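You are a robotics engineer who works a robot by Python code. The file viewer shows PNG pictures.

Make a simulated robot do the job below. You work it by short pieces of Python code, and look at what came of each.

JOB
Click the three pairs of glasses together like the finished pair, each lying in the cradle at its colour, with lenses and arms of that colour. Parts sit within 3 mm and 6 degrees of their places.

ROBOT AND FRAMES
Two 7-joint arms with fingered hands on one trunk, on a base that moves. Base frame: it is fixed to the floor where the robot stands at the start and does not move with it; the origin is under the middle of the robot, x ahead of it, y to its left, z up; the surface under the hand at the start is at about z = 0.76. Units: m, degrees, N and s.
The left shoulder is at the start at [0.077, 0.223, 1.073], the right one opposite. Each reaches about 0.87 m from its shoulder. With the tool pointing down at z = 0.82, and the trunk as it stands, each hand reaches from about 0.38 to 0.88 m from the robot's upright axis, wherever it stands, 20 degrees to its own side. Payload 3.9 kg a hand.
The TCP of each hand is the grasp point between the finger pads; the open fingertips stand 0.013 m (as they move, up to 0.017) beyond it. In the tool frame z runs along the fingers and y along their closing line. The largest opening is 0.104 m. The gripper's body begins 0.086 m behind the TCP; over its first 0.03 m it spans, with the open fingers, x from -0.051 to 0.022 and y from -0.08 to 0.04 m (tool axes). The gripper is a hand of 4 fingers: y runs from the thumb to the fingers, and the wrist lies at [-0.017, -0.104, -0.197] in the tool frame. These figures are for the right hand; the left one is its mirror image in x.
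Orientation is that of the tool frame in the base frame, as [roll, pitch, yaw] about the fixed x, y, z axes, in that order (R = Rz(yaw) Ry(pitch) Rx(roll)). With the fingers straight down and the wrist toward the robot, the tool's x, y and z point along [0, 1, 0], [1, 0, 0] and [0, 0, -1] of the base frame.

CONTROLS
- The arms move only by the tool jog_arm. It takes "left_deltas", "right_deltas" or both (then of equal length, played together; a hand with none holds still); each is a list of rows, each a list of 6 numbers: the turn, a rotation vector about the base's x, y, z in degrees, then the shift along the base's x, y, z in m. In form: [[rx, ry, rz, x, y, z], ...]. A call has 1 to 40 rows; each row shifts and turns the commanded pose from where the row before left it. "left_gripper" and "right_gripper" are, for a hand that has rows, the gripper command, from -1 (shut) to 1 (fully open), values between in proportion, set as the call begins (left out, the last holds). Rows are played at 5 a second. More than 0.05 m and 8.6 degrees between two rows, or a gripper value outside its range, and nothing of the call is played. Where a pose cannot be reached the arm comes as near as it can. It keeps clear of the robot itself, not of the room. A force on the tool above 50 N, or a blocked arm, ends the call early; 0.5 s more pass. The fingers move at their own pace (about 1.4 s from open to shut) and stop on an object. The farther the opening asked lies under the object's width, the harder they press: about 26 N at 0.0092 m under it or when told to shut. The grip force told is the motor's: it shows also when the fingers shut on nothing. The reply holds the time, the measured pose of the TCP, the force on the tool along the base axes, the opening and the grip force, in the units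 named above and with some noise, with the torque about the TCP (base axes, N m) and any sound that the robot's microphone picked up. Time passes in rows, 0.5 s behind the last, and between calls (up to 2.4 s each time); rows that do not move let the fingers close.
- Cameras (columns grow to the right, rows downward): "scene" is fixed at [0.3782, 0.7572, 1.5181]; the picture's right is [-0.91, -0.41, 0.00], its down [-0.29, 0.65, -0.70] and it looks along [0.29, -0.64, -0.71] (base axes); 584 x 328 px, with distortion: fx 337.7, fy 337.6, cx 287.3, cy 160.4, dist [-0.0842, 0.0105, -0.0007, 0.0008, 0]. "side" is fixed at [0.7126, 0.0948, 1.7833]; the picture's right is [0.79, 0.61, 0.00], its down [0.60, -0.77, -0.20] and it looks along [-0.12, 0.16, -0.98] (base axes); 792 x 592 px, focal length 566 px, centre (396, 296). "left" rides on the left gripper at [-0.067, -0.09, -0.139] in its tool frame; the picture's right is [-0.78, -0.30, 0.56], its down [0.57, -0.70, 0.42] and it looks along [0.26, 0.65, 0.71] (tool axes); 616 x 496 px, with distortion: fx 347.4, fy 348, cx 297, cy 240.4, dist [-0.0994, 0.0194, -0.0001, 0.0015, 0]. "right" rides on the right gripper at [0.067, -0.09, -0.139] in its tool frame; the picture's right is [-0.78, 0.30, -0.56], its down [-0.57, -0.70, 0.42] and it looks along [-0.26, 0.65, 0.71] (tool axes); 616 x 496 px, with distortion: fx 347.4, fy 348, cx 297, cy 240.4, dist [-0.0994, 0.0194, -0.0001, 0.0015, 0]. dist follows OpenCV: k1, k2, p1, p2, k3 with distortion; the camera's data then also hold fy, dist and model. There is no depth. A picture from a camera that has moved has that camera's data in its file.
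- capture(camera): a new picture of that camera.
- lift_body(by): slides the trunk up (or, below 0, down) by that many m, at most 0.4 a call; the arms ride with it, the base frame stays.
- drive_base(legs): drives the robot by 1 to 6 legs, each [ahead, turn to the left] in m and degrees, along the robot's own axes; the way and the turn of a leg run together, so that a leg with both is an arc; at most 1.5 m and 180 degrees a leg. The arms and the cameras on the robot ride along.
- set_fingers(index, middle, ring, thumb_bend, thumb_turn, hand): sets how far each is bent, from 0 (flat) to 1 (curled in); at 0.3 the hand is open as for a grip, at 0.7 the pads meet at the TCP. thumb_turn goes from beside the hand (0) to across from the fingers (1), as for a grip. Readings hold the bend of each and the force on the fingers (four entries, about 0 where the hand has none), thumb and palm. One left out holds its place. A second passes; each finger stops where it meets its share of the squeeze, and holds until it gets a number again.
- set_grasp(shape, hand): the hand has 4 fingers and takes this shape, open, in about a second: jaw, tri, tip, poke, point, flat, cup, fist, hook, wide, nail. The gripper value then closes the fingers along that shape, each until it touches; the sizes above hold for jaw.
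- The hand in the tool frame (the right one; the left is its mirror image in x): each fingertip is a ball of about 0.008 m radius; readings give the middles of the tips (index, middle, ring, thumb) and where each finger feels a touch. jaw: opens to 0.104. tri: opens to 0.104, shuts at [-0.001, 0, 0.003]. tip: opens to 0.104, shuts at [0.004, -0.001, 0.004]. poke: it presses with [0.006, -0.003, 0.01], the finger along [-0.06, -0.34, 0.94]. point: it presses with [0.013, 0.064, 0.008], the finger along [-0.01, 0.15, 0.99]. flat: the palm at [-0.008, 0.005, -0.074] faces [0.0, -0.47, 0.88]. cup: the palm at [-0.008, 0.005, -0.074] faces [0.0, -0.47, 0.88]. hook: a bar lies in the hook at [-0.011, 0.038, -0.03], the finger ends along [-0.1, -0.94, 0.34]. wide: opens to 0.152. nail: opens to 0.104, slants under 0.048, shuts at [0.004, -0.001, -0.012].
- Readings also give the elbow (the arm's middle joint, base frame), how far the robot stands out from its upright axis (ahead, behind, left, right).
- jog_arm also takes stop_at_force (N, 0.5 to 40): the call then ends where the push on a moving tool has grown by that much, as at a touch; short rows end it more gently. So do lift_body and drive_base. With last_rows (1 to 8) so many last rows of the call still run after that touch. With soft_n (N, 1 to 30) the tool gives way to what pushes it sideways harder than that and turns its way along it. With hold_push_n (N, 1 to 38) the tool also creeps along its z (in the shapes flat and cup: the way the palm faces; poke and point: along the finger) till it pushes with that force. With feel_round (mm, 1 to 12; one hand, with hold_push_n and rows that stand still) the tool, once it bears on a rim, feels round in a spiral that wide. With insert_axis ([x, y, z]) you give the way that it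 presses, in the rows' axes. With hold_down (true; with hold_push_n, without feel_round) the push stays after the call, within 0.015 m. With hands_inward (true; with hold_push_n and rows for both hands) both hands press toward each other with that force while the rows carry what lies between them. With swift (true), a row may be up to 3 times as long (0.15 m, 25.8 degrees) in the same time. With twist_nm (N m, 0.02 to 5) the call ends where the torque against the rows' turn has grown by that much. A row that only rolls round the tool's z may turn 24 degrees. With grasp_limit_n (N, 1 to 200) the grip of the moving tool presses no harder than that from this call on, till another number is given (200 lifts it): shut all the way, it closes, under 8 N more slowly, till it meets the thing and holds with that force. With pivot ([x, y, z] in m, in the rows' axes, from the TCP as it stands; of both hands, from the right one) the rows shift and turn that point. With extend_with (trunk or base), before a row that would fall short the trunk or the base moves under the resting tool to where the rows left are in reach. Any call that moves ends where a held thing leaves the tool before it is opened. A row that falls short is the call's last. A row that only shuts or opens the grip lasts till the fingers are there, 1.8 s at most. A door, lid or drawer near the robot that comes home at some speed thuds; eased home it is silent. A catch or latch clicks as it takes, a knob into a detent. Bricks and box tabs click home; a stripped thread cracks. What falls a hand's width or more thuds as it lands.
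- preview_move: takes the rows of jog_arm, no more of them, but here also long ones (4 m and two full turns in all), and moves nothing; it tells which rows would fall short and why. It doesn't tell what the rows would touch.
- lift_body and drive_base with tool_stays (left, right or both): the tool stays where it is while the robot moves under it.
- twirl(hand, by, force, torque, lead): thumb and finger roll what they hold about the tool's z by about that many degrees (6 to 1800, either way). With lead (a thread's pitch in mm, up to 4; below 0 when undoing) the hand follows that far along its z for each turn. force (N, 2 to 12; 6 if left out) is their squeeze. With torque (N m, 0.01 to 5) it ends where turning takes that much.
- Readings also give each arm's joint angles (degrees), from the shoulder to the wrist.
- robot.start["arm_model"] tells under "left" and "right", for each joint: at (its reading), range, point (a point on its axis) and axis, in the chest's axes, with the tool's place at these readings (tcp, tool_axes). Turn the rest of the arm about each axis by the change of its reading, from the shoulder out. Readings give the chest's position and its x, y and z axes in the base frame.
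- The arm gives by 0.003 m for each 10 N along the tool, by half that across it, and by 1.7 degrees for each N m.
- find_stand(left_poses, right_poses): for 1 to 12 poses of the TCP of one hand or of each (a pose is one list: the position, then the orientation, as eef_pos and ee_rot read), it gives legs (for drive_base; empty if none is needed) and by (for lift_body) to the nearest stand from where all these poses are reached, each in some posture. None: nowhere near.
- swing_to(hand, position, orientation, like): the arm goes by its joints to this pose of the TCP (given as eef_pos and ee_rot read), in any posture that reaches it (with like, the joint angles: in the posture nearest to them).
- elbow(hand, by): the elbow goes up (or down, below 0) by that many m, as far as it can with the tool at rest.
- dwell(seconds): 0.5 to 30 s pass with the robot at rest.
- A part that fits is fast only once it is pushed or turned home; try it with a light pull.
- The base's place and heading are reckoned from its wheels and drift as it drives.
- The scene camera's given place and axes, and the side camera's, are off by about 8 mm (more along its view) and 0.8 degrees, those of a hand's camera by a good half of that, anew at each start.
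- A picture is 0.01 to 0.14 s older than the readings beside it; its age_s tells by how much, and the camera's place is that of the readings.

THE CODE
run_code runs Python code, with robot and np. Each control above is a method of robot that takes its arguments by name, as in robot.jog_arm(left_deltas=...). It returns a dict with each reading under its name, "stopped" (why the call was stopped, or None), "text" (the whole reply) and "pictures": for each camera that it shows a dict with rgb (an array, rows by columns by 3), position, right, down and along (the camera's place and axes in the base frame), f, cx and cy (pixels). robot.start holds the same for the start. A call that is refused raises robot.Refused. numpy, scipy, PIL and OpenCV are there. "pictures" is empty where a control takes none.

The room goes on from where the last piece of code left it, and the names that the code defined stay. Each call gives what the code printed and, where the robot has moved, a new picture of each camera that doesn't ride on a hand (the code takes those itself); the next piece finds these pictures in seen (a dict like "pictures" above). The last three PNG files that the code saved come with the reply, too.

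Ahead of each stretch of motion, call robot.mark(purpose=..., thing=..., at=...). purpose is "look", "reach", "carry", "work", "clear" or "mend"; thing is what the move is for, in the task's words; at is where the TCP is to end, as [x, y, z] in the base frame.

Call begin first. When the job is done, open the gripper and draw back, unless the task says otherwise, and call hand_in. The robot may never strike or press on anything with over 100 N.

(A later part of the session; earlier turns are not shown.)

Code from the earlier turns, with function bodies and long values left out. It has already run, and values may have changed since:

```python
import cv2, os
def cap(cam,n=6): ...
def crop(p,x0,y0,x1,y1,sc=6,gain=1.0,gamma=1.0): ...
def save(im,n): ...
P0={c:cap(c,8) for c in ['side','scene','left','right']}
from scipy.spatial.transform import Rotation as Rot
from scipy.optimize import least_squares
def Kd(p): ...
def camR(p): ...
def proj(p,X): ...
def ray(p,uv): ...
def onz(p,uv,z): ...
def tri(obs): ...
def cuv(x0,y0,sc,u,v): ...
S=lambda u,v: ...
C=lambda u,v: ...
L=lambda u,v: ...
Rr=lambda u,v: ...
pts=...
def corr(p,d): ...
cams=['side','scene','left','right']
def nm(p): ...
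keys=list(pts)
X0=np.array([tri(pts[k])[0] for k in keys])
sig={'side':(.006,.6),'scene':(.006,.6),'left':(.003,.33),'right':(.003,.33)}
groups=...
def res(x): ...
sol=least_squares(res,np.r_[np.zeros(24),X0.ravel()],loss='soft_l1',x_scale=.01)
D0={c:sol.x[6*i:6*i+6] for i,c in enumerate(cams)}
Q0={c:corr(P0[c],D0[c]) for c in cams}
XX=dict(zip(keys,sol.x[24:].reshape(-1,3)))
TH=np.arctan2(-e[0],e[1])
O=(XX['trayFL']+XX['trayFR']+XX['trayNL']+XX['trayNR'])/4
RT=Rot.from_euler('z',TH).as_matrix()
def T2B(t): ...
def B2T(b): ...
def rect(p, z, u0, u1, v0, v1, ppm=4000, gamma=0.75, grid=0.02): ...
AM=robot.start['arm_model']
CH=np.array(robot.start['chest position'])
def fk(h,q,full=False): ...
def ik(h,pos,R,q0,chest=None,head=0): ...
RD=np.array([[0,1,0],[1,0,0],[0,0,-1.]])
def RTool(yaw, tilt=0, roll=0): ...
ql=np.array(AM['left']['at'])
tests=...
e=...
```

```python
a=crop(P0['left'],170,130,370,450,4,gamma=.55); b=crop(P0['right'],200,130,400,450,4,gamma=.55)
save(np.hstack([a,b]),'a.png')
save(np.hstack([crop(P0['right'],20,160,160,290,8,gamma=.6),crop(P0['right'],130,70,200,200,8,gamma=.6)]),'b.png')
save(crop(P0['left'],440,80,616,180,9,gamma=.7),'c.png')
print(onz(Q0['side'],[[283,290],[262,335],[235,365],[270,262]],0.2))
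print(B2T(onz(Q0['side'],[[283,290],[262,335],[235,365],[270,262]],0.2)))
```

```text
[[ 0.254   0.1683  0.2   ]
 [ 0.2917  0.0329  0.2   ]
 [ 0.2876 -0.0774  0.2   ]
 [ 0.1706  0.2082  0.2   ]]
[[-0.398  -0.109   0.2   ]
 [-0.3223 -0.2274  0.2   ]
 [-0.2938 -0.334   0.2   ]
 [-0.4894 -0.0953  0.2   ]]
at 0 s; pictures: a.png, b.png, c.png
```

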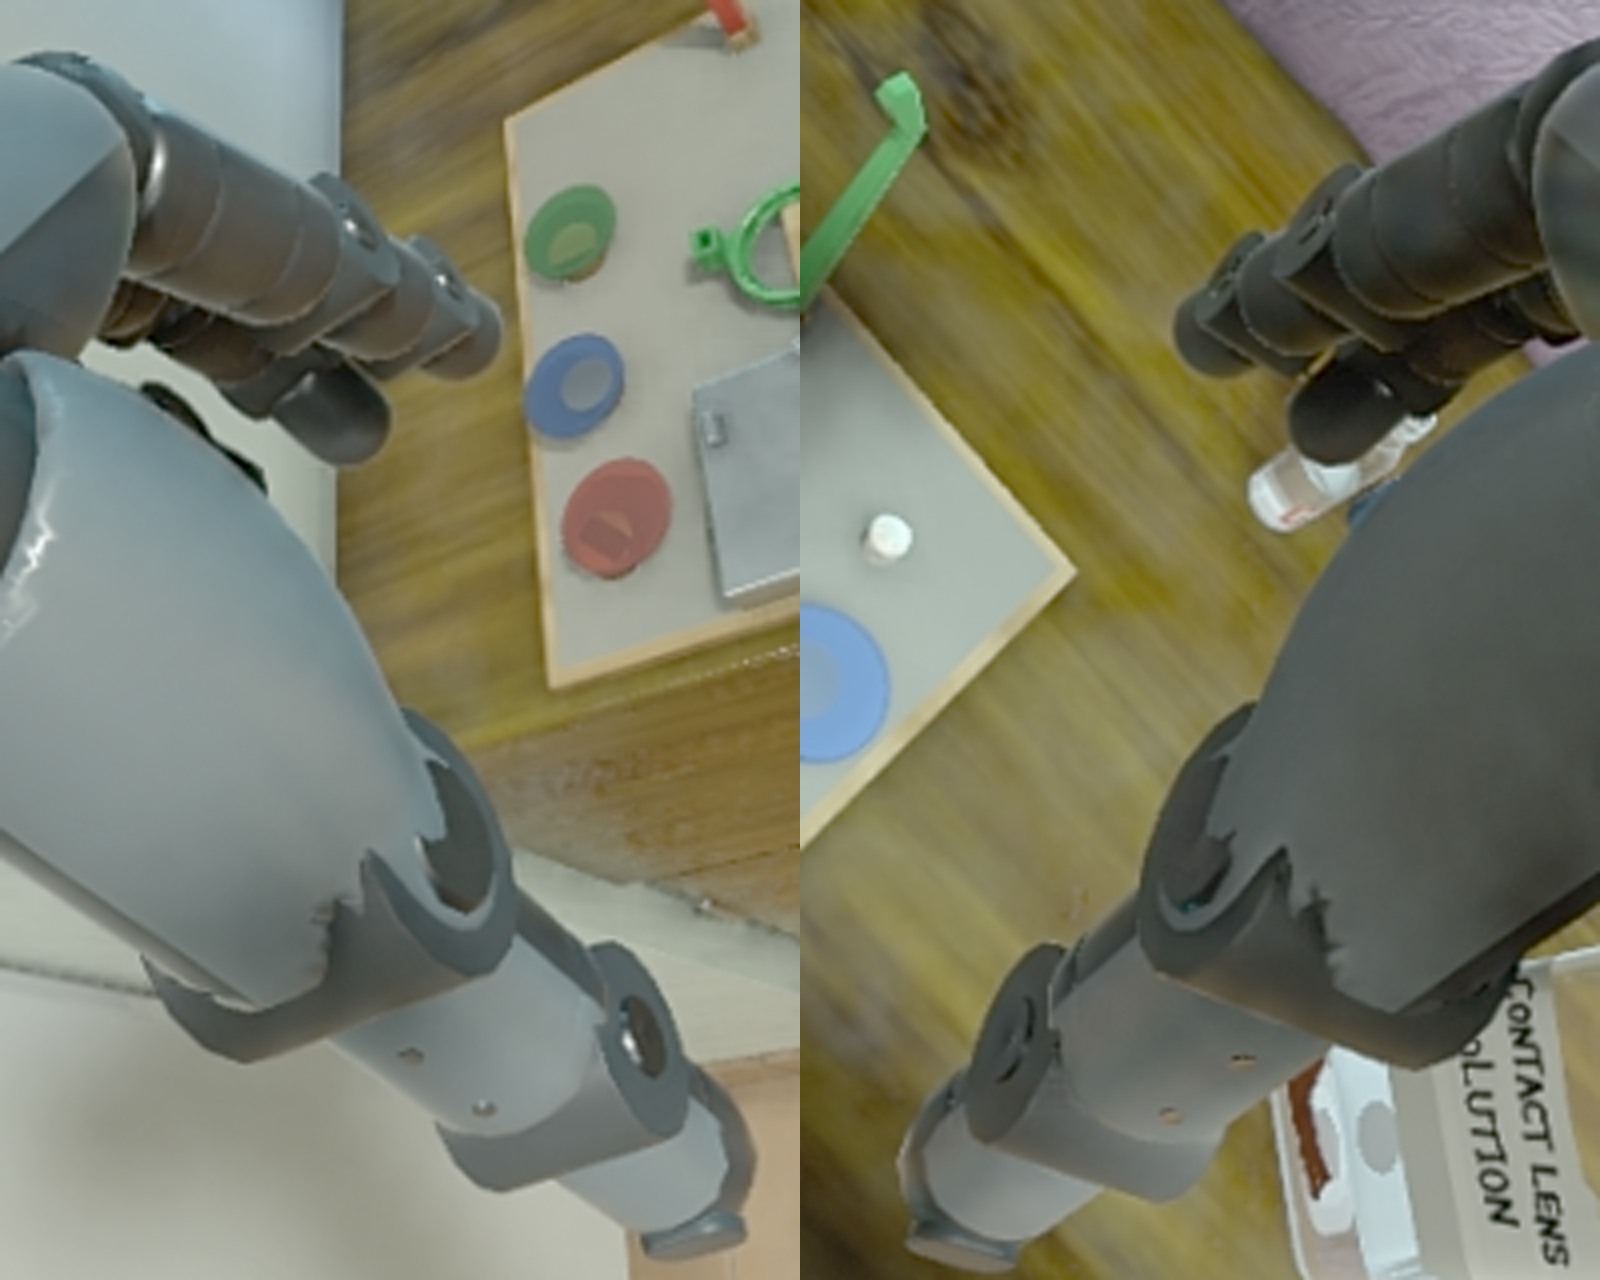

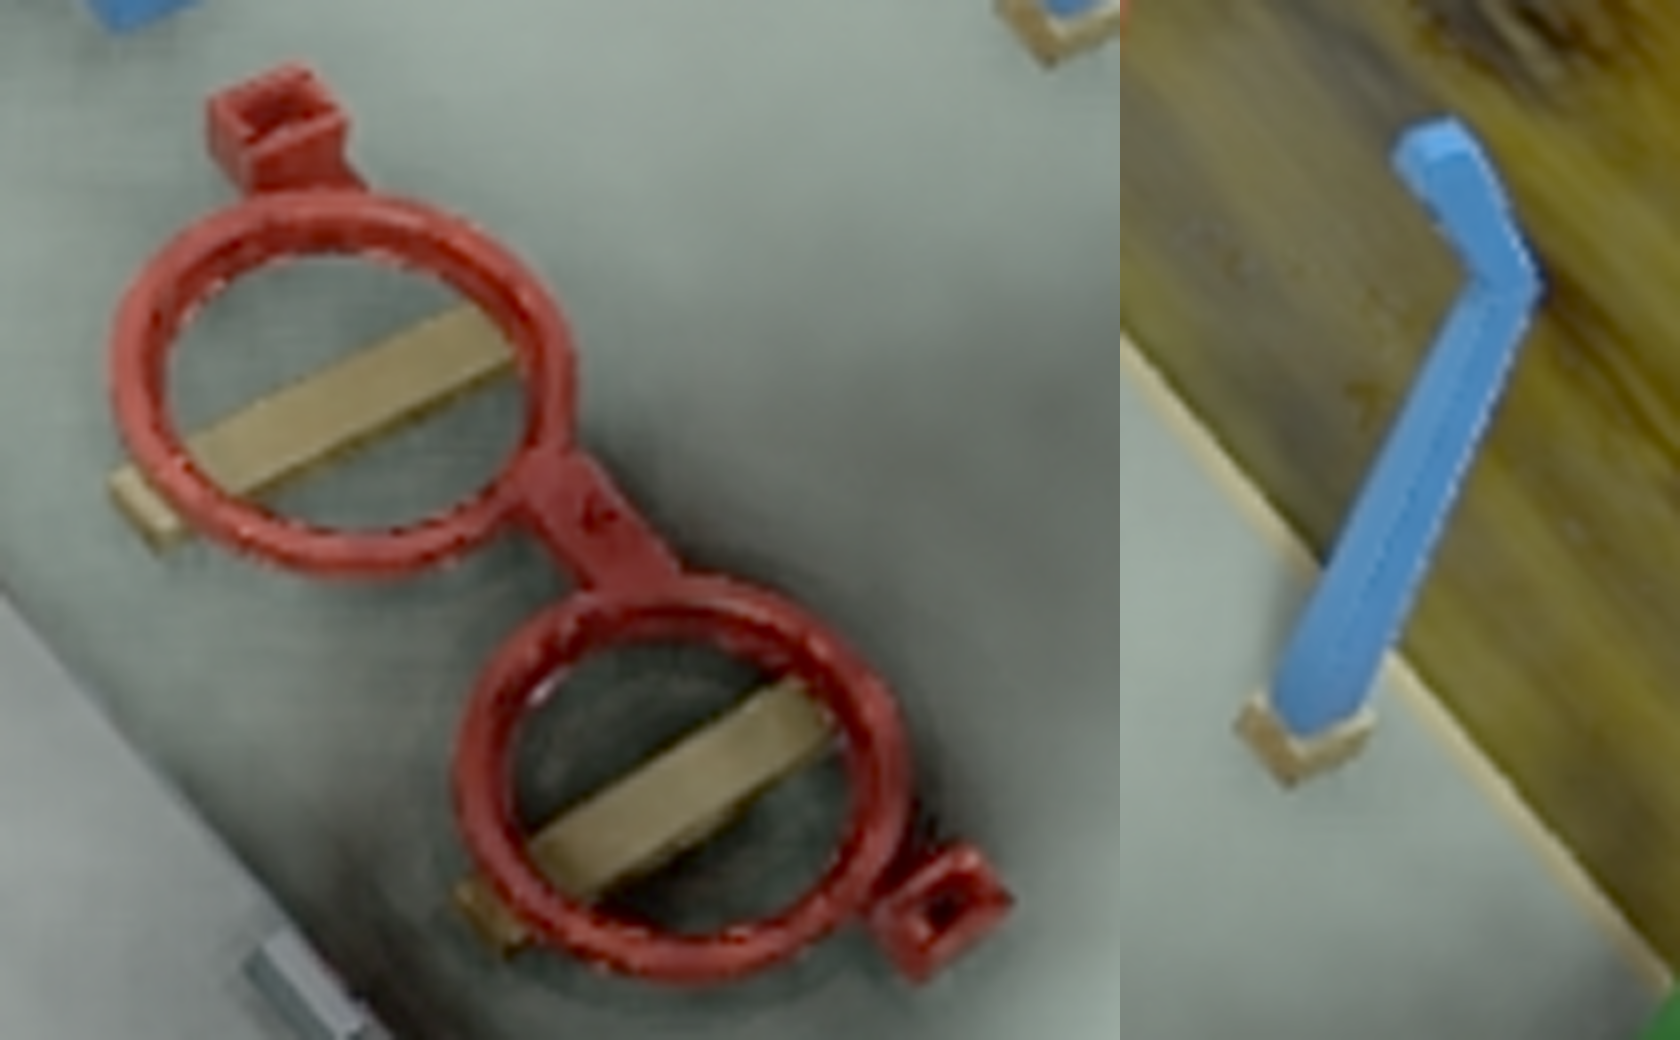

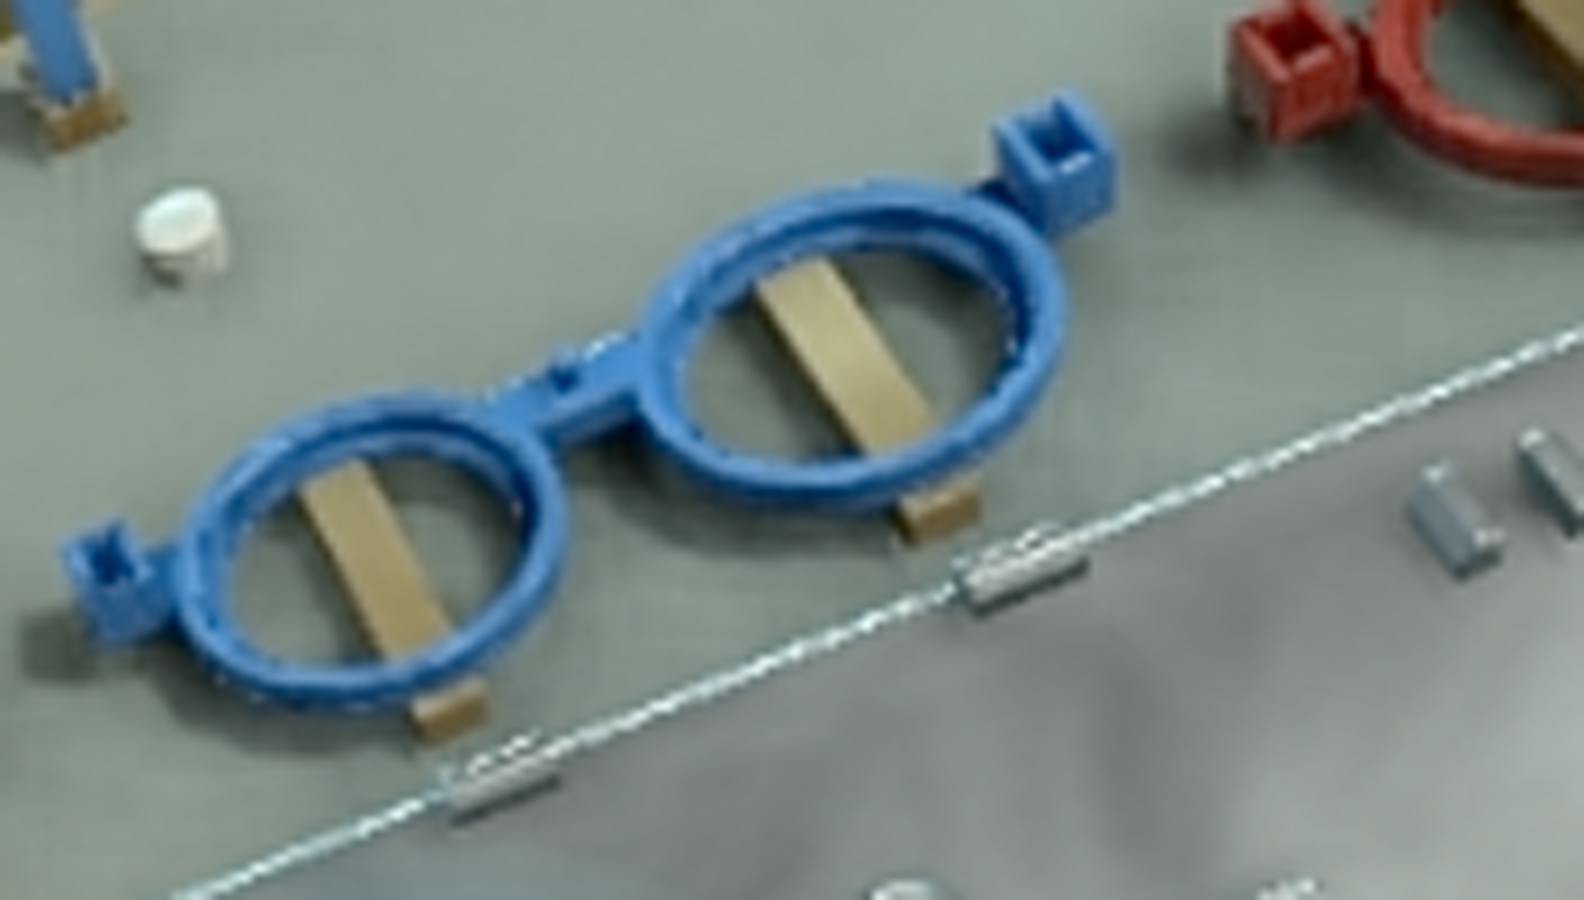

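```python
print('wall foot',B2T(onz(Q0['side'],[[533,178],[640,312],[742,442]],0.763)))
print('table front',B2T(onz(Q0['side'],[[533,178],[200,400],[0,530]],0.763)))
print('wall via left',B2T(onz(Q0['left'],[[257,100],[255,200],[262,280]],0.763)))
X,e=tri([(Q0['scene'],np.array([297.5,100])),(Q0['right'],np.array([322,254]))]); print('small bottle',B2T(X),e)
print('big bottle foot',B2T(onz(Q0['scene'],[[357,98]],0.763)),B2T(onz(Q0['right'],[[335,420]],0.763)))
for z in [.86,.9,.94]: print(z,B2T(onz(Q0['right'],[[490,398]],z)))
def stance(d,a):
    if a==0: return np.array([d,0,0])
    r=d/np.radians(a); return np.array([r*np.sin(np.radians(a)),r*(1-np.cos(np.radians(a))),0])
for d,a in [(.09,-17)]:
  ch=CH+stance(d,a); print('robot in tray',B2T(ch)); Rh=Rot.from_euler('z',a,degrees=True).as_matrix()
  for yaw,tilt in [(35,0),(-35,0),(-90,30),(-90,50),(90,30),(90,50)]:
    print('yaw',yaw,'tilt',tilt)
    for k,t in tests.items():
        q,e=ik('left',T2B(t),RTool(yaw,tilt),ql,ch,a); P=fk('left',q,True)[2]@Rh.T+ch
        print('   ',k,np.round(q),round(e,1),'elbow',np.round(B2T(P[3]),2),'wrist',np.round(B2T(P[5]),2))
save(crop(P0['scene'],200,180,460,328,6,gamma=.6),'a.png')
```

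```text
wall foot [[-0.1461  0.4292  0.763 ]
 [ 0.1744  0.4307  0.763 ]
 [ 0.4557  0.4293  0.763 ]]
table front [[-0.1461  0.4292  0.763 ]
 [-0.1499 -0.3142  0.763 ]
 [-0.1567 -0.704   0.763 ]]
wall via left [[ 0.4316  0.4283  0.763 ]
 [ 0.1057  0.4291  0.763 ]
 [-0.0757  0.4119  0.763 ]]
small bottle [ 0.2463 -0.3588  0.7621] [array([-0.6, -1.2]), array([-2.7,  1.9])]
big bottle foot [[ 0.0715 -0.5119  0.763 ]] [[ 0.0736 -0.5137  0.763 ]]
0.86 [[ 0.2207 -0.6617  0.86  ]]
0.9 [[ 0.1692 -0.6074  0.9   ]]
0.94 [[ 0.1178 -0.5531  0.94  ]]
robot in tray [-0.5026 -0.3313  1.0719]
yaw 35 tilt 0
    frameG [ -7.  53.   6. 115.  27. -79.  50.] 0.0 elbow [-0.43  0.12  0.9 ] wrist [-0.1   0.11  0.99]
    frameR [  10.    9.  -28.  119.  -21. -107.   57.] 0.0 elbow [-0.35 -0.08  0.79] wrist [-0.1  -0.21  0.99]
    cradR [-18.  41.  26. 121.  30. -80.  31.] 0.0 elbow [-0.49  0.09  0.87] wrist [-0.18  0.18  1.  ]
    cradB [  49.   53.  -74.  142.   30. -115.  124.] 0.0 elbow [-0.22  0.07  0.97] wrist [-0.18 -0.27  1.  ]
    lensLG [  7.  55.   8.  87.  35. -70.  31.] 0.0 elbow [-0.37  0.13  0.91] wrist [-0.05  0.24  0.99]
    lensRG [  64.   43.  -85.  137.   40. -115.  139.] 0.0 elbow [-0.17  0.02  1.  ] wrist [-0.19 -0.33  0.99]
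    w1 [  5.  54.  -3. 105.  27. -77.  51.] 0.0 elbow [-0.38  0.12  0.9 ] wrist [-0.04  0.11  0.98]
    w3 [  40.   18.  -47.   96.    4. -107.   85.] 0.0 elbow [-0.22 -0.07  0.87] wrist [-0.   -0.32  0.98]
    armL [ 22.  59.  -8.  90.  36. -78.  45.] 0.0 elbow [-0.32  0.13  0.95] wrist [0.02 0.15 1.05]
    armR [  56.   44.  -56.  106.   33. -102.   95.] 0.0 elbow [-0.18  0.03  0.98] wrist [ 0.02 -0.24  1.05]
yaw -35 tilt 0
    frameG [ -1.  57.  17.  98.  80. -77. -36.] 0.0 elbow [-0.41  0.14  0.92] wrist [-0.08  0.23  0.99]
    frameR [ 10.  47. -21. 130.  44. -75.  12.] 0.0 elbow [-0.36  0.09  0.87] wrist [-0.08 -0.09  0.99]
    cradR [-15.  56.  33. 100.  86. -84. -46.] 0.0 elbow [-0.47  0.14  0.93] wrist [-0.16  0.3   1.  ]
    cradB [  2.  34. -28. 144.  26. -86.  17.] 0.0 elbow [-0.4   0.04  0.83] wrist [-0.16 -0.15  1.  ]
    lensLG [ 28.  61.   8.  53.  80. -83. -62.] 0.0 elbow [-0.3   0.13  0.97] wrist [-0.03  0.36  0.99]
    lensRG [  6.  29. -41. 141.  14. -88.  23.] 0.0 elbow [-0.38  0.01  0.81] wrist [-0.17 -0.21  0.99]
    w1 [ 12.  57.   8.  88.  78. -76. -38.] 0.0 elbow [-0.36  0.13  0.93] wrist [-0.02  0.23  0.98]
    w3 [ 33.  32. -36. 107.  37. -74.  18.] 0.0 elbow [-0.25  0.01  0.88] wrist [ 0.02 -0.2   0.98]
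    armL [ 35.  59.  -1.  64.  79. -82. -45.] 0.0 elbow [-0.27  0.12  0.98] wrist [0.04 0.27 1.05]
    armR [ 37.  42. -28. 107.  52. -77.  12.] 0.0 elbow [-0.24  0.05  0.92] wrist [ 0.04 -0.12  1.05]
yaw -90 tilt 30
    frameG [  -1.   56.   21.   93.   96.  -86. -105.] 0.0 elbow [-0.41  0.14  0.92] wrist [-0.08  0.27  0.97]
    frameR [  4.  48. -14. 131.  63. -66. -59.] 0.0 elbow [-0.39  0.1   0.87] wrist [-0.08 -0.06  0.97]
    cradR [ -14.   57.   35.   92.  103.  -93. -112.] 0.0 elbow [-0.46  0.14  0.93] wrist [-0.17  0.33  0.98]
    cradB [ -11.   -5.  -17.  144.   25. -100.  -78.] 0.0 elbow [-0.46 -0.14  0.78] wrist [-0.17 -0.12  0.98]
    lensLG [  38.   62.    6.   34.   89.  -97. -133.] 0.0 elbow [-0.27  0.13  1.  ] wrist [-0.04  0.39  0.97]
    lensRG [ -8.  15. -33. 144.  23. -84. -57.] 0.0 elbow [-0.45 -0.05  0.79] wrist [-0.18 -0.18  0.97]
    w1 [  12.   56.   12.   82.   93.  -86. -106.] 0.0 elbow [-0.35  0.13  0.92] wrist [-0.03  0.26  0.96]
    w3 [ 28.  35. -33. 111.  53. -64. -51.] 0.0 elbow [-0.27  0.03  0.87] wrist [ 0.01 -0.17  0.96]
    armL [  37.   59.    3.   56.   92.  -93. -112.] 0.0 elbow [-0.27  0.12  0.99] wrist [0.03 0.3  1.03]
    armR [ 31.  42. -21. 110.  67. -71. -57.] 0.0 elbow [-0.26  0.06  0.9 ] wrist [ 0.03 -0.09  1.03]
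yaw -90 tilt 50
    frameG [  -7.   41.   33.  100.   93.  -82. -121.] 0.0 elbow [-0.44  0.09  0.86] wrist [-0.14  0.27  0.93]
    frameR [ -5.  63. -23. 137.  45. -33. -55.] 0.0 elbow [-0.43  0.14  0.93] wrist [-0.14 -0.06  0.93]
    cradR [ -15.   42.   46.   97.  101.  -91. -127.] 0.0 elbow [-0.48  0.1   0.88] wrist [-0.22  0.33  0.94]
    cradB [ -28.  -23.  -22.  144.   15.  -85. -111.] 19.9 elbow [-0.52 -0.24  0.82] wrist [-0.2  -0.13  0.93]
    lensLG [  19.   55.   27.   54.   94.  -91. -141.] 0.0 elbow [-0.33  0.13  0.94] wrist [-0.09  0.39  0.93]
    lensRG [ -42.  -23.  -41.  144.    4.  -73. -112.] 2.2 elbow [-0.57 -0.25  0.86] wrist [-0.24 -0.18  0.93]
    w1 [   3.   43.   26.   91.   90.  -80. -121.] 0.0 elbow [-0.39  0.1   0.87] wrist [-0.09  0.26  0.92]
    w3 [ 19.  38. -38. 117.  33. -45. -52.] 0.0 elbow [-0.31  0.05  0.86] wrist [-0.05 -0.17  0.92]
    armL [  21.   51.   21.   72.   91.  -84. -122.] 0.0 elbow [-0.32  0.12  0.92] wrist [-0.02  0.3   0.99]
    armR [ 19.  42. -21. 120.  52. -54. -64.] 0.0 elbow [-0.31  0.07  0.87] wrist [-0.02 -0.09  0.99]
yaw 90 tilt 30
    frameG [ -2.  17.  11. 116. -16. -85.  91.] 0.0 elbow [-0.41 -0.02  0.8 ] wrist [-0.11  0.06  0.95]
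    frameR [   4.   -4.  -31.  111.  -50. -106.  113.] 0.0 elbow [-0.39 -0.14  0.79] wrist [-0.11 -0.27  0.95]
    cradR [-11.  15.  25. 124.  -7. -82.  79.] 0.0 elbow [-0.47 -0.02  0.8 ] wrist [-0.2   0.12  0.96]
    cradB [  -9.  -10.  -46.  116.  -65. -110.  115.] 0.0 elbow [-0.46 -0.18  0.79] wrist [-0.2  -0.33  0.96]
    lensLG [  9.  30.  20.  93.  -4. -74.  85.] 0.0 elbow [-0.36  0.04  0.83] wrist [-0.07  0.18  0.95]
    lensRG [  -9.  -15.  -53.  108.  -67. -113.  123.] 0.0 elbow [-0.45 -0.2   0.8 ] wrist [-0.21 -0.39  0.95]
    w1 [  6.  20.   8. 105. -16. -84.  94.] 0.0 elbow [-0.37 -0.01  0.81] wrist [-0.06  0.05  0.95]
    w3 [  29.   -8.  -34.   81.  -37. -110.  130.] 0.0 elbow [-0.28 -0.18  0.83] wrist [-0.02 -0.38  0.95]
    armL [ 21.  29.   9.  92.  -9. -87.  92.] 0.0 elbow [-0.3   0.03  0.85] wrist [0.   0.09 1.01]
    armR [  32.   -5.  -23.   89.  -40. -110.  115.] 0.0 elbow [-0.26 -0.16  0.84] wrist [ 0.   -0.3   1.01]
yaw 90 tilt 50
    frameG [-12.   9.  12. 118. -22. -60. 102.] 0.0 elbow [-0.47 -0.05  0.79] wrist [-0.16  0.06  0.9 ]
    frameR [ -6.   4. -37. 114. -58. -91. 134.] 0.0 elbow [-0.44 -0.11  0.78] wrist [-0.16 -0.27  0.9 ]
    cradR [-19.   5.  27. 126.  -6. -56.  85.] 0.0 elbow [-0.51 -0.07  0.79] wrist [-0.25  0.12  0.91]
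    cradB [-16.   0. -52. 118. -72. -97. 137.] 0.0 elbow [-0.5  -0.13  0.79] wrist [-0.25 -0.33  0.91]
    lensLG [  6.  14.  31.  97.  -9. -53.  83.] 0.0 elbow [-0.37 -0.02  0.8 ] wrist [-0.12  0.18  0.9 ]
    lensRG [ -14.   -5.  -59.  109.  -75. -101.  142.] 0.0 elbow [-0.49 -0.16  0.79] wrist [-0.26 -0.39  0.9 ]
    w1 [ -3.  12.  11. 109. -24. -60. 105.] 0.0 elbow [-0.42 -0.04  0.79] wrist [-0.11  0.05  0.9 ]
    w3 [ 20.  -4. -41.  85. -50. -98. 145.] 0.0 elbow [-0.32 -0.16  0.81] wrist [-0.07 -0.38  0.9 ]
    armL [ 12.  18.  15.  99. -17. -66.  99.] 0.0 elbow [-0.34 -0.01  0.81] wrist [-0.05  0.09  0.96]
    armR [ 21.  -0. -31.  96. -47. -97. 131.] 0.0 elbow [-0.3  -0.13  0.81] wrist [-0.05 -0.3   0.96]
at 0 s; pictures: a.png
```

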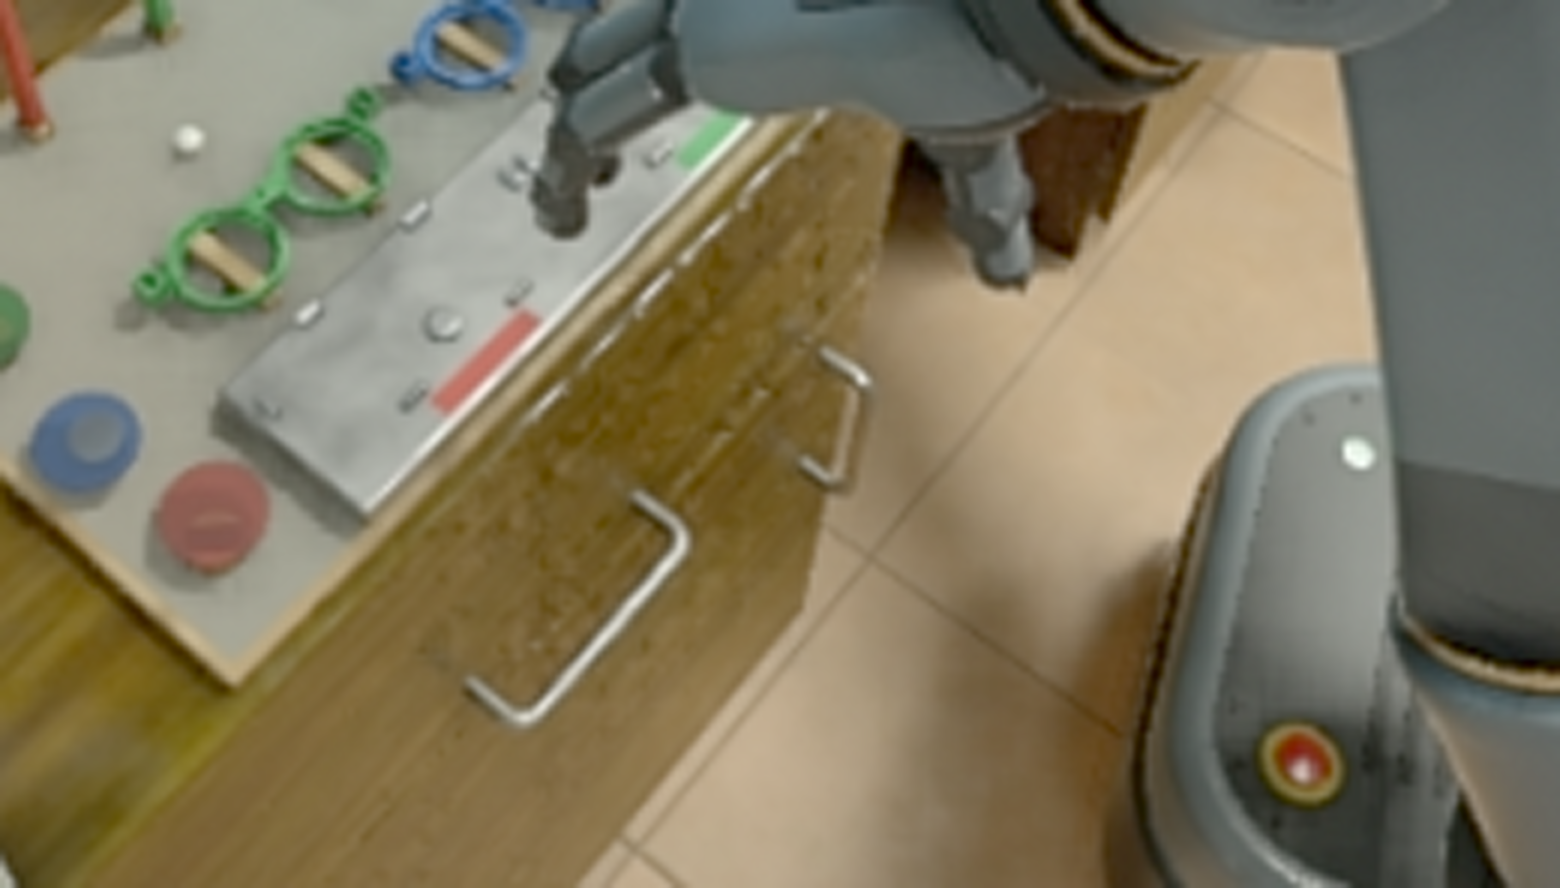

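```python
for i in range(4):
    p=robot.capture(camera='left')['pictures']['left']; print(p['position'],p['along'])
def eul2R(e): return Rot.from_euler('xyz',e,degrees=True).as_matrix()
def R2eul(R): return Rot.from_matrix(R).as_euler('xyz',degrees=True)
ST=dict(robot.start)
def pose(h='left'): return np.array(ST[h+'_eef_pos'],float),eul2R(ST[h+'_ee_rot'])
def path_rows(p0,R0,wps,R1=None,vmax=.04,wmax=7.5,blend=.03,rspan=(0,1),nmin=2,vend=None):
    """smooth path through waypoints, rounded corners, eased speed; turning over rspan of the way"""
    P=[np.array(p0,float)]+[np.array(w,float) for w in wps]; C=[P[0]]
    for i in range(1,len(P)-1):
        a=P[i-1]-P[i]; b=P[i+1]-P[i]; la,lb=np.linalg.norm(a),np.linalg.norm(b)
        ra=min(blend,.5*la); rb=min(blend,.5*lb); A=P[i]+a/max(la,1e-9)*ra; B=P[i]+b/max(lb,1e-9)*rb
        for t in np.linspace(0,1,12): C.append((1-t)**2*A+2*t*(1-t)*P[i]+t*t*B)
    C.append(P[-1]); C=np.array(C); s=np.r_[0,np.cumsum(np.linalg.norm(np.diff(C,axis=0),axis=1)+1e-9)]
    rv=np.zeros(3) if R1 is None else Rot.from_matrix(R1@R0.T).as_rotvec(); ang=np.degrees(np.linalg.norm(rv))
    for n in range(nmin,41):
        t=np.linspace(0,1,n+1); e=.25*t+.75*(3*t*t-2*t**3)
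        X=np.array([np.interp(e*s[-1],s,C[:,k]) for k in range(3)]).T
        f=np.clip((e-rspan[0])/(rspan[1]-rspan[0]),0,1)
        if np.linalg.norm(np.diff(X,axis=0),axis=1).max()<=vmax and np.diff(f).max()*ang<=wmax: break
    return np.c_[np.degrees(np.outer(np.diff(f),rv)),np.diff(X,axis=0)].tolist()
p,R=pose('right')
for tgt,yaw in [([.34,-.2,.97],60),([.34,-.22,.93],60),([.36,-.24,.95],45)]:
    R1=Rot.from_euler('z',yaw,degrees=True).as_matrix()@RD
    rows=path_rows(p,R,[tgt],R1); print(len(rows),robot.preview_move(right_deltas=rows)['text'])
    print(ik('right',tgt,R1,np.array(AM['right']['at'])))
```

```text
[0.3687 0.3296 1.1749] [ 0.6485  0.2644 -0.7139]
[0.3687 0.3296 1.1749] [ 0.6485  0.2644 -0.7139]
[0.3687 0.3296 1.1749] [ 0.6485  0.2644 -0.7139]
[0.3687 0.3296 1.1749] [ 0.6485  0.2644 -0.7139]
11 right hand would fall short: row 6, 7, 8, 9, 10, 11 (row 6: joint 4, 6 at its end (1 is at the shoulder); short by 0.019 m and 5.0 degrees; another posture of the arm reaches the last pose; with extend_with the robot looks for a place from which the rows are in reach)
right fingertips at the last pose, as now bent (base frame): [[0.359, -0.144, 0.968], [0.38, -0.154, 0.967], [0.4, -0.167, 0.971], [0.31, -0.253, 0.97]]
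(array([-66.    ,  97.2839,  85.8301, 144.    , 128.3629, -57.8936, -16.5863]), np.float64(17.625863180574086))
11 right hand would fall short: row 6, 7, 8, 9, 10, 11 (row 6: joint 4, 6 at its end (1 is at the shoulder); short by 0.024 m and 6.0 degrees; another posture of the arm reaches the last pose; with extend_with the robot looks for a place from which the rows are in reach)
right fingertips at the last pose, as now bent (base frame): [[0.359, -0.164, 0.928], [0.38, -0.174, 0.927], [0.4, -0.187, 0.931], [0.31, -0.273, 0.93]]
(array([-66.    ,  94.91  ,  76.2419, 144.    , 124.72  , -54.8804, -23.0841]), np.float64(20.38623296275404))
9 right hand would fall short: row 5, 6, 7, 8, 9 (row 5: joint 4, 6 at its end (1 is at the shoulder); short by 0.018 m and 4.0 degrees; another posture of the arm reaches the last pose; with extend_with the robot looks for a place from which the rows are in reach)
right fingertips at the last pose, as now bent (base frame): [[0.394, -0.191, 0.948], [0.411, -0.206, 0.947], [0.427, -0.224, 0.951], [0.318, -0.283, 0.95]]
(array([ 31.8163, 146.173 , -21.6601, 144.    , 164.    , -35.3423, -37.4644]), np.float64(18.02278331169745))
at 0 s; pictures: scene, side
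```

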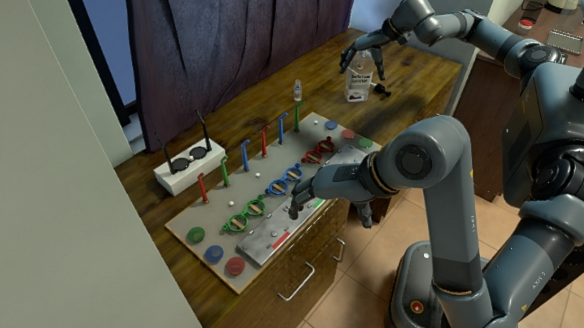

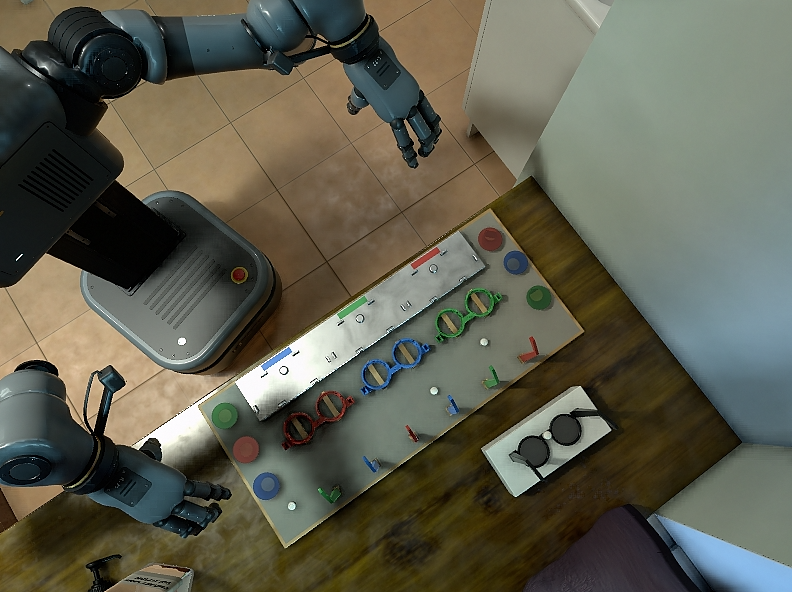

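```python
for tgt,yaw in [([.41,-.2,.93],60),([.40,-.2,.93],75),([.42,-.2,.92],60),([.39,-.2,.92],85)]:
    R1=Rot.from_euler('z',yaw,degrees=True).as_matrix()@RD
    rows=path_rows(p,R,[tgt],R1); print(len(rows),robot.preview_move(right_deltas=rows)['text'])
    print(ik('right',tgt,R1,np.array(AM['right']['at'])))
```

```text
11 every row is in reach
right fingertips at the last pose, as now bent (base frame): [[0.429, -0.144, 0.928], [0.45, -0.154, 0.927], [0.47, -0.167, 0.931], [0.38, -0.253, 0.93]]
(array([ 40.2714, 116.262 , -30.3646, 144.    , 125.0998, -41.7361, -18.4412]), np.float64(0.0019179917146995094))
14 every row is in reach
right fingertips at the last pose, as now bent (base frame): [[0.404, -0.141, 0.929], [0.426, -0.146, 0.928], [0.449, -0.153, 0.931], [0.385, -0.259, 0.93]]
(array([ 45.6697, 111.8461, -34.629 , 139.6336, 134.0073, -50.5948, -37.3989]), np.float64(0.0013016964859917882))
11 every row is in reach
right fingertips at the last pose, as now bent (base frame): [[0.439, -0.144, 0.919], [0.46, -0.154, 0.918], [0.48, -0.167, 0.922], [0.39, -0.253, 0.92]]
(array([ 37.5306, 112.5552, -29.7679, 142.585 , 120.1959, -42.3163, -16.5728]), np.float64(0.0014345161319105732))
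16 every row is in reach
right fingertips at the last pose, as now bent (base frame): [[0.383, -0.141, 0.919], [0.406, -0.142, 0.918], [0.43, -0.145, 0.922], [0.385, -0.261, 0.92]]
(array([  9.0243,  74.7822,   7.8256, 137.7978, 112.0563, -80.7183, -31.6488]), np.float64(0.0007600039497325544))
at 0 s; pictures: scene, side
```

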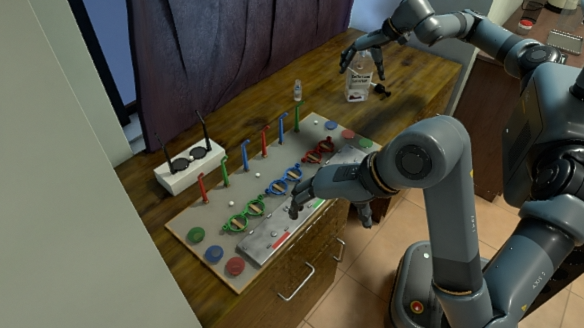

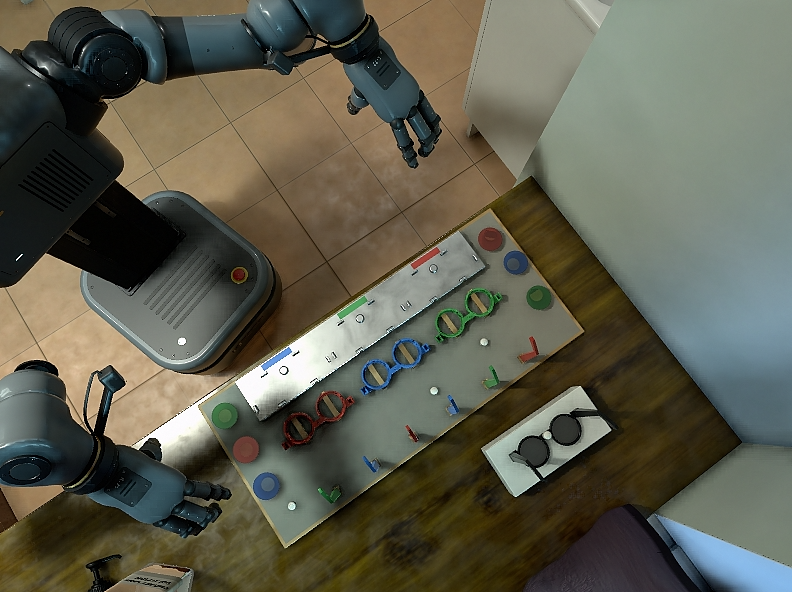

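```python
LOG=[]
def upd(r,show=True):
    global ST
    ST=dict(r); LOG.append({k:v for k,v in r.items() if k!='pictures'})
    if show: brief(r)
    return r
def sounds(r):
    return [l for l in r['text'].split('\n') if not any(l.startswith(s) for s in ['time','left_','right_','trunk','robot x','stands','chest'])]
def brief(r):
    print('t',r['time'],'stop',r['stopped'],'| tray',np.round(B2T(r['left_eef_pos'])*1000,1),'rot',r['left_ee_rot'],'F',r['left_wrist_force'],'w',r['left_gripper_width'],'grip',r['left_grip_force'],sounds(r))
tgt=[.40,-.2,.93]; R1=Rot.from_euler('z',75,degrees=True).as_matrix()@RD
robot.mark(purpose='clear',thing='right hand, away from the tray and the bottle',at=tgt)
r=upd(robot.jog_arm(right_deltas=path_rows(p,R,[tgt],R1)))
print(r['text']); print(r['pictures'].keys())
P1r=cap('right',4)
robot.mark(purpose='reach',thing='green frame',at=[0.61,0.25,1.037])
r=upd(robot.drive_base(legs=[[0.06,-17]]))
print(r['text'])
P1={c:cap(c,4) for c in ['left','right']}
save(np.hstack([P1['left']['rgb'],P1['right']['rgb']]),'a.png')
```

```text
t 3.3 stop None | tray [-269.7  169.3 1036.6] rot [-180.0, 0.0, 90.0] F [-0.3, -0.4, 0.3] w 0.1037 grip 0.1 ["right joints allow a turn about the tool's z of: [20.0, -180.0]"]
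time: 3.3
left_eef_pos: [0.4582, 0.3968, 1.0366]
left_ee_rot: [-180.0, 0.0, 90.0]
left_wrist_force: [-0.3, -0.4, 0.3]
left_ft_torque: [0.01, 0.0, 0.01]
left_gripper_width: 0.1037
left_grip_force: 0.1
left_shape: jaw
left_bend: [0.3, 0.3, 0.3, 0.3, 0.98]
left_finger forces: [0.0, 0.1, 0.0, 0.0, 0.1, 0.0]
left_fingertips: [[-0.0121, 0.0588, 0.0023], [0.0108, 0.0595, 0.0032], [0.0351, 0.0604, -0.0003], [0.0004, -0.0594, 0.0002]]
left_joint angles: [18.6, 53.6, 27.4, 129.9, 61.9, -114.7, 23.3]
left_elbow: [0.1735, 0.4588, 0.9348]
right_eef_pos: [0.3999, -0.2014, 0.9329]
right_ee_rot: [179.8, 0.3, 165.0]
right_wrist_force: [-0.8, 0.3, 0.5]
right_ft_torque: [0.02, -0.01, -0.01]
right_gripper_width: 0.1037
right_grip_force: 0.1
right_shape: jaw
right_bend: [0.3, 0.3, 0.3, 0.3, 0.98]
right_finger forces: [0.0, 0.0, 0.0, 0.0, 0.0, 0.0]
right_fingertips: [[0.0122, 0.0592, 0.003], [-0.0114, 0.0593, 0.0039], [-0.0344, 0.0595, -0.0003], [-0.0001, -0.0597, 0.0008]]
right_joint angles: [0.9, 97.8, 12.5, 137.8, 122.8, -59.7, -30.2]
right_elbow: [0.0958, -0.5068, 1.1178]
right joints allow a turn about the tool's z of: [20.0, -180.0]
trunk travel left (down, up): [-0.525, 0.415]
robot x, y, heading: [-0.0009, 0.0011, 0.3]
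stands out: [0.536, 0.235, 0.535, 0.581]
chest position: [0.0001, 0.0004, 1.074]
chest axes: [[1.0, 0.0, -0.0001], [0.0, 1.0, 0.0001], [0.0001, -0.0001, 1.0]]
dict_keys([])
t 5.3 stop None | tray [ -72.7   57.6 1036.1] rot [-180.0, 0.0, 72.5] F [-0.9, -0.5, 0.6] w 0.1037 grip 0.1 []
time: 5.3
left_eef_pos: [0.6138, 0.2322, 1.0361]
left_ee_rot: [-180.0, 0.0, 72.5]
left_wrist_force: [-0.9, -0.5, 0.6]
left_ft_torque: [-0.01, 0.01, -0.01]
left_gripper_width: 0.1037
left_grip_force: 0.1
left_shape: jaw
left_bend: [0.3, 0.3, 0.3, 0.3, 0.98]
left_finger forces: [0.0, 0.1, 0.0, 0.1, 0.1, 0.0]
left_fingertips: [[-0.0121, 0.0588, 0.0023], [0.0108, 0.0595, 0.0032], [0.0351, 0.0604, -0.0003], [0.0004, -0.0594, 0.0002]]
left_joint angles: [18.6, 53.6, 27.4, 129.9, 62.0, -114.8, 23.3]
left_elbow: [0.3635, 0.3736, 0.9344]
right_eef_pos: [0.3786, -0.3191, 0.9326]
right_ee_rot: [179.8, 0.2, 147.4]
right_wrist_force: [0.0, -0.1, -0.8]
right_ft_torque: [0.01, 0.0, 0.02]
right_gripper_width: 0.1037
right_grip_force: 0.1
right_shape: jaw
right_bend: [0.3, 0.3, 0.3, 0.3, 0.98]
right_finger forces: [0.0, 0.0, 0.0, 0.1, 0.0, 0.0]
right_fingertips: [[0.0122, 0.0592, 0.003], [-0.0114, 0.0593, 0.0039], [-0.0344, 0.0595, -0.0003], [-0.0001, -0.0597, 0.0008]]
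right_joint angles: [1.2, 97.9, 12.3, 137.8, 122.8, -59.7, -30.1]
right_elbow: [0.0021, -0.5261, 1.1229]
trunk travel left (down, up): [-0.527, 0.413]
robot x, y, heading: [0.0603, -0.0065, -17.6]
stands out: [0.536, 0.243, 0.536, 0.581]
chest position: [0.0581, -0.0087, 1.0737]
chest axes: [[0.954, -0.2998, 0.0002], [0.2998, 0.954, -0.0003], [-0.0001, 0.0004, 1.0]]
at 5 s; pictures: scene, side, a.png
```

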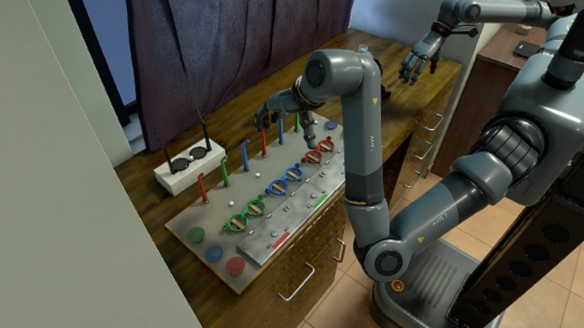

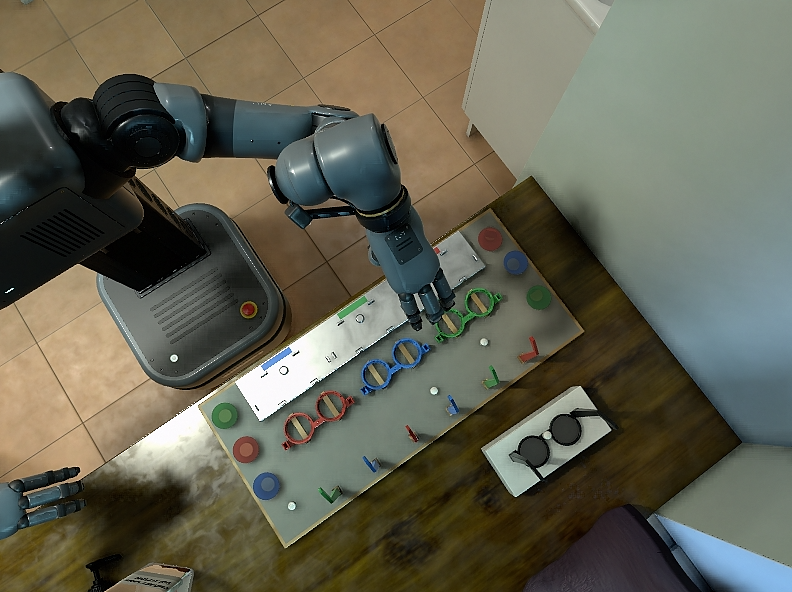

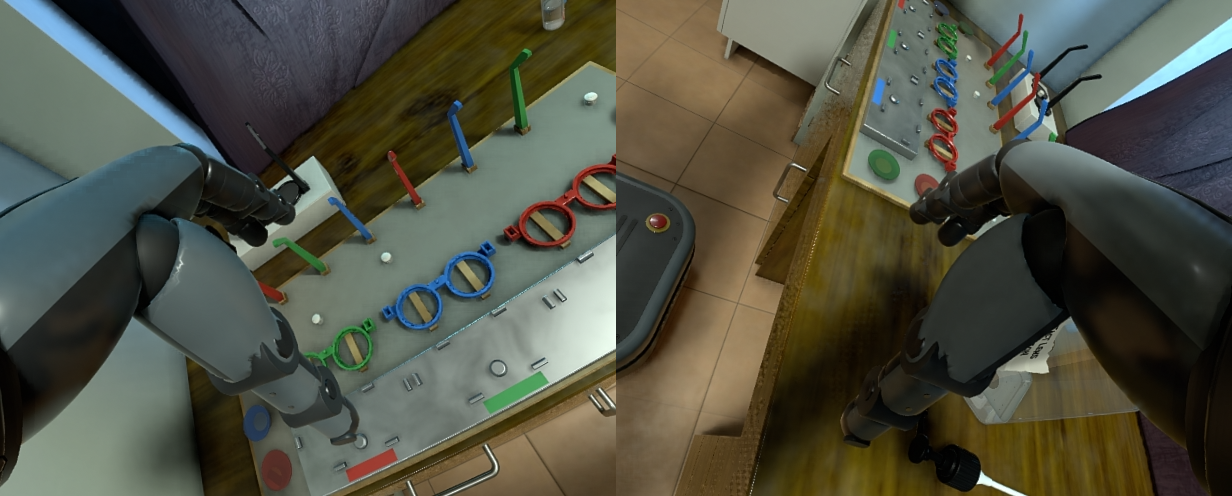

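```python
robot.mark(purpose='reach',thing='blue frame',at=T2B([-.008,.033,.79]).tolist())
r=upd(robot.set_grasp(shape='tip',hand='left'))
print(r['left_fingertips'],r['left_bend'])
P2={c:cap(c,4) for c in ['left','side','scene']}
im=crop(P2['left'],0,0,616,496,2,gamma=.7)
p,R=pose(); 
for t in r['left_fingertips']:
    uv=proj(P2['left'],p+R@np.array(t))[0]; d=np.linalg.norm(p+R@np.array(t)-P2['left']['position'])
    cv2.circle(im,(int(uv[0]*2+.5),int(uv[1]*2+.5)),int(2*347*.008/d),(255,255,0),1)
save(im,'a.png')
save(np.hstack([crop(P2['side'],340,200,490,350,5,gamma=.7),crop(P2['scene'],230,40,380,190,5,gamma=.7)]),'b.png')
```

```text
t 6.2 stop None | tray [ -72.3   57.7 1036.5] rot [-180.0, 0.0, 72.5] F [-0.8, 0.4, 0.4] w 0.0984 grip 0.2 []
[[-0.0126, 0.0578, 0.0028], [0.0109, -0.0026, -0.0441], [0.0304, -0.0069, -0.0506], [0.0004, -0.0594, 0.0002]] [0.32, 0.92, 0.93, 0.3, 0.98]
at 6 s; pictures: scene, side, a.png, b.png
```

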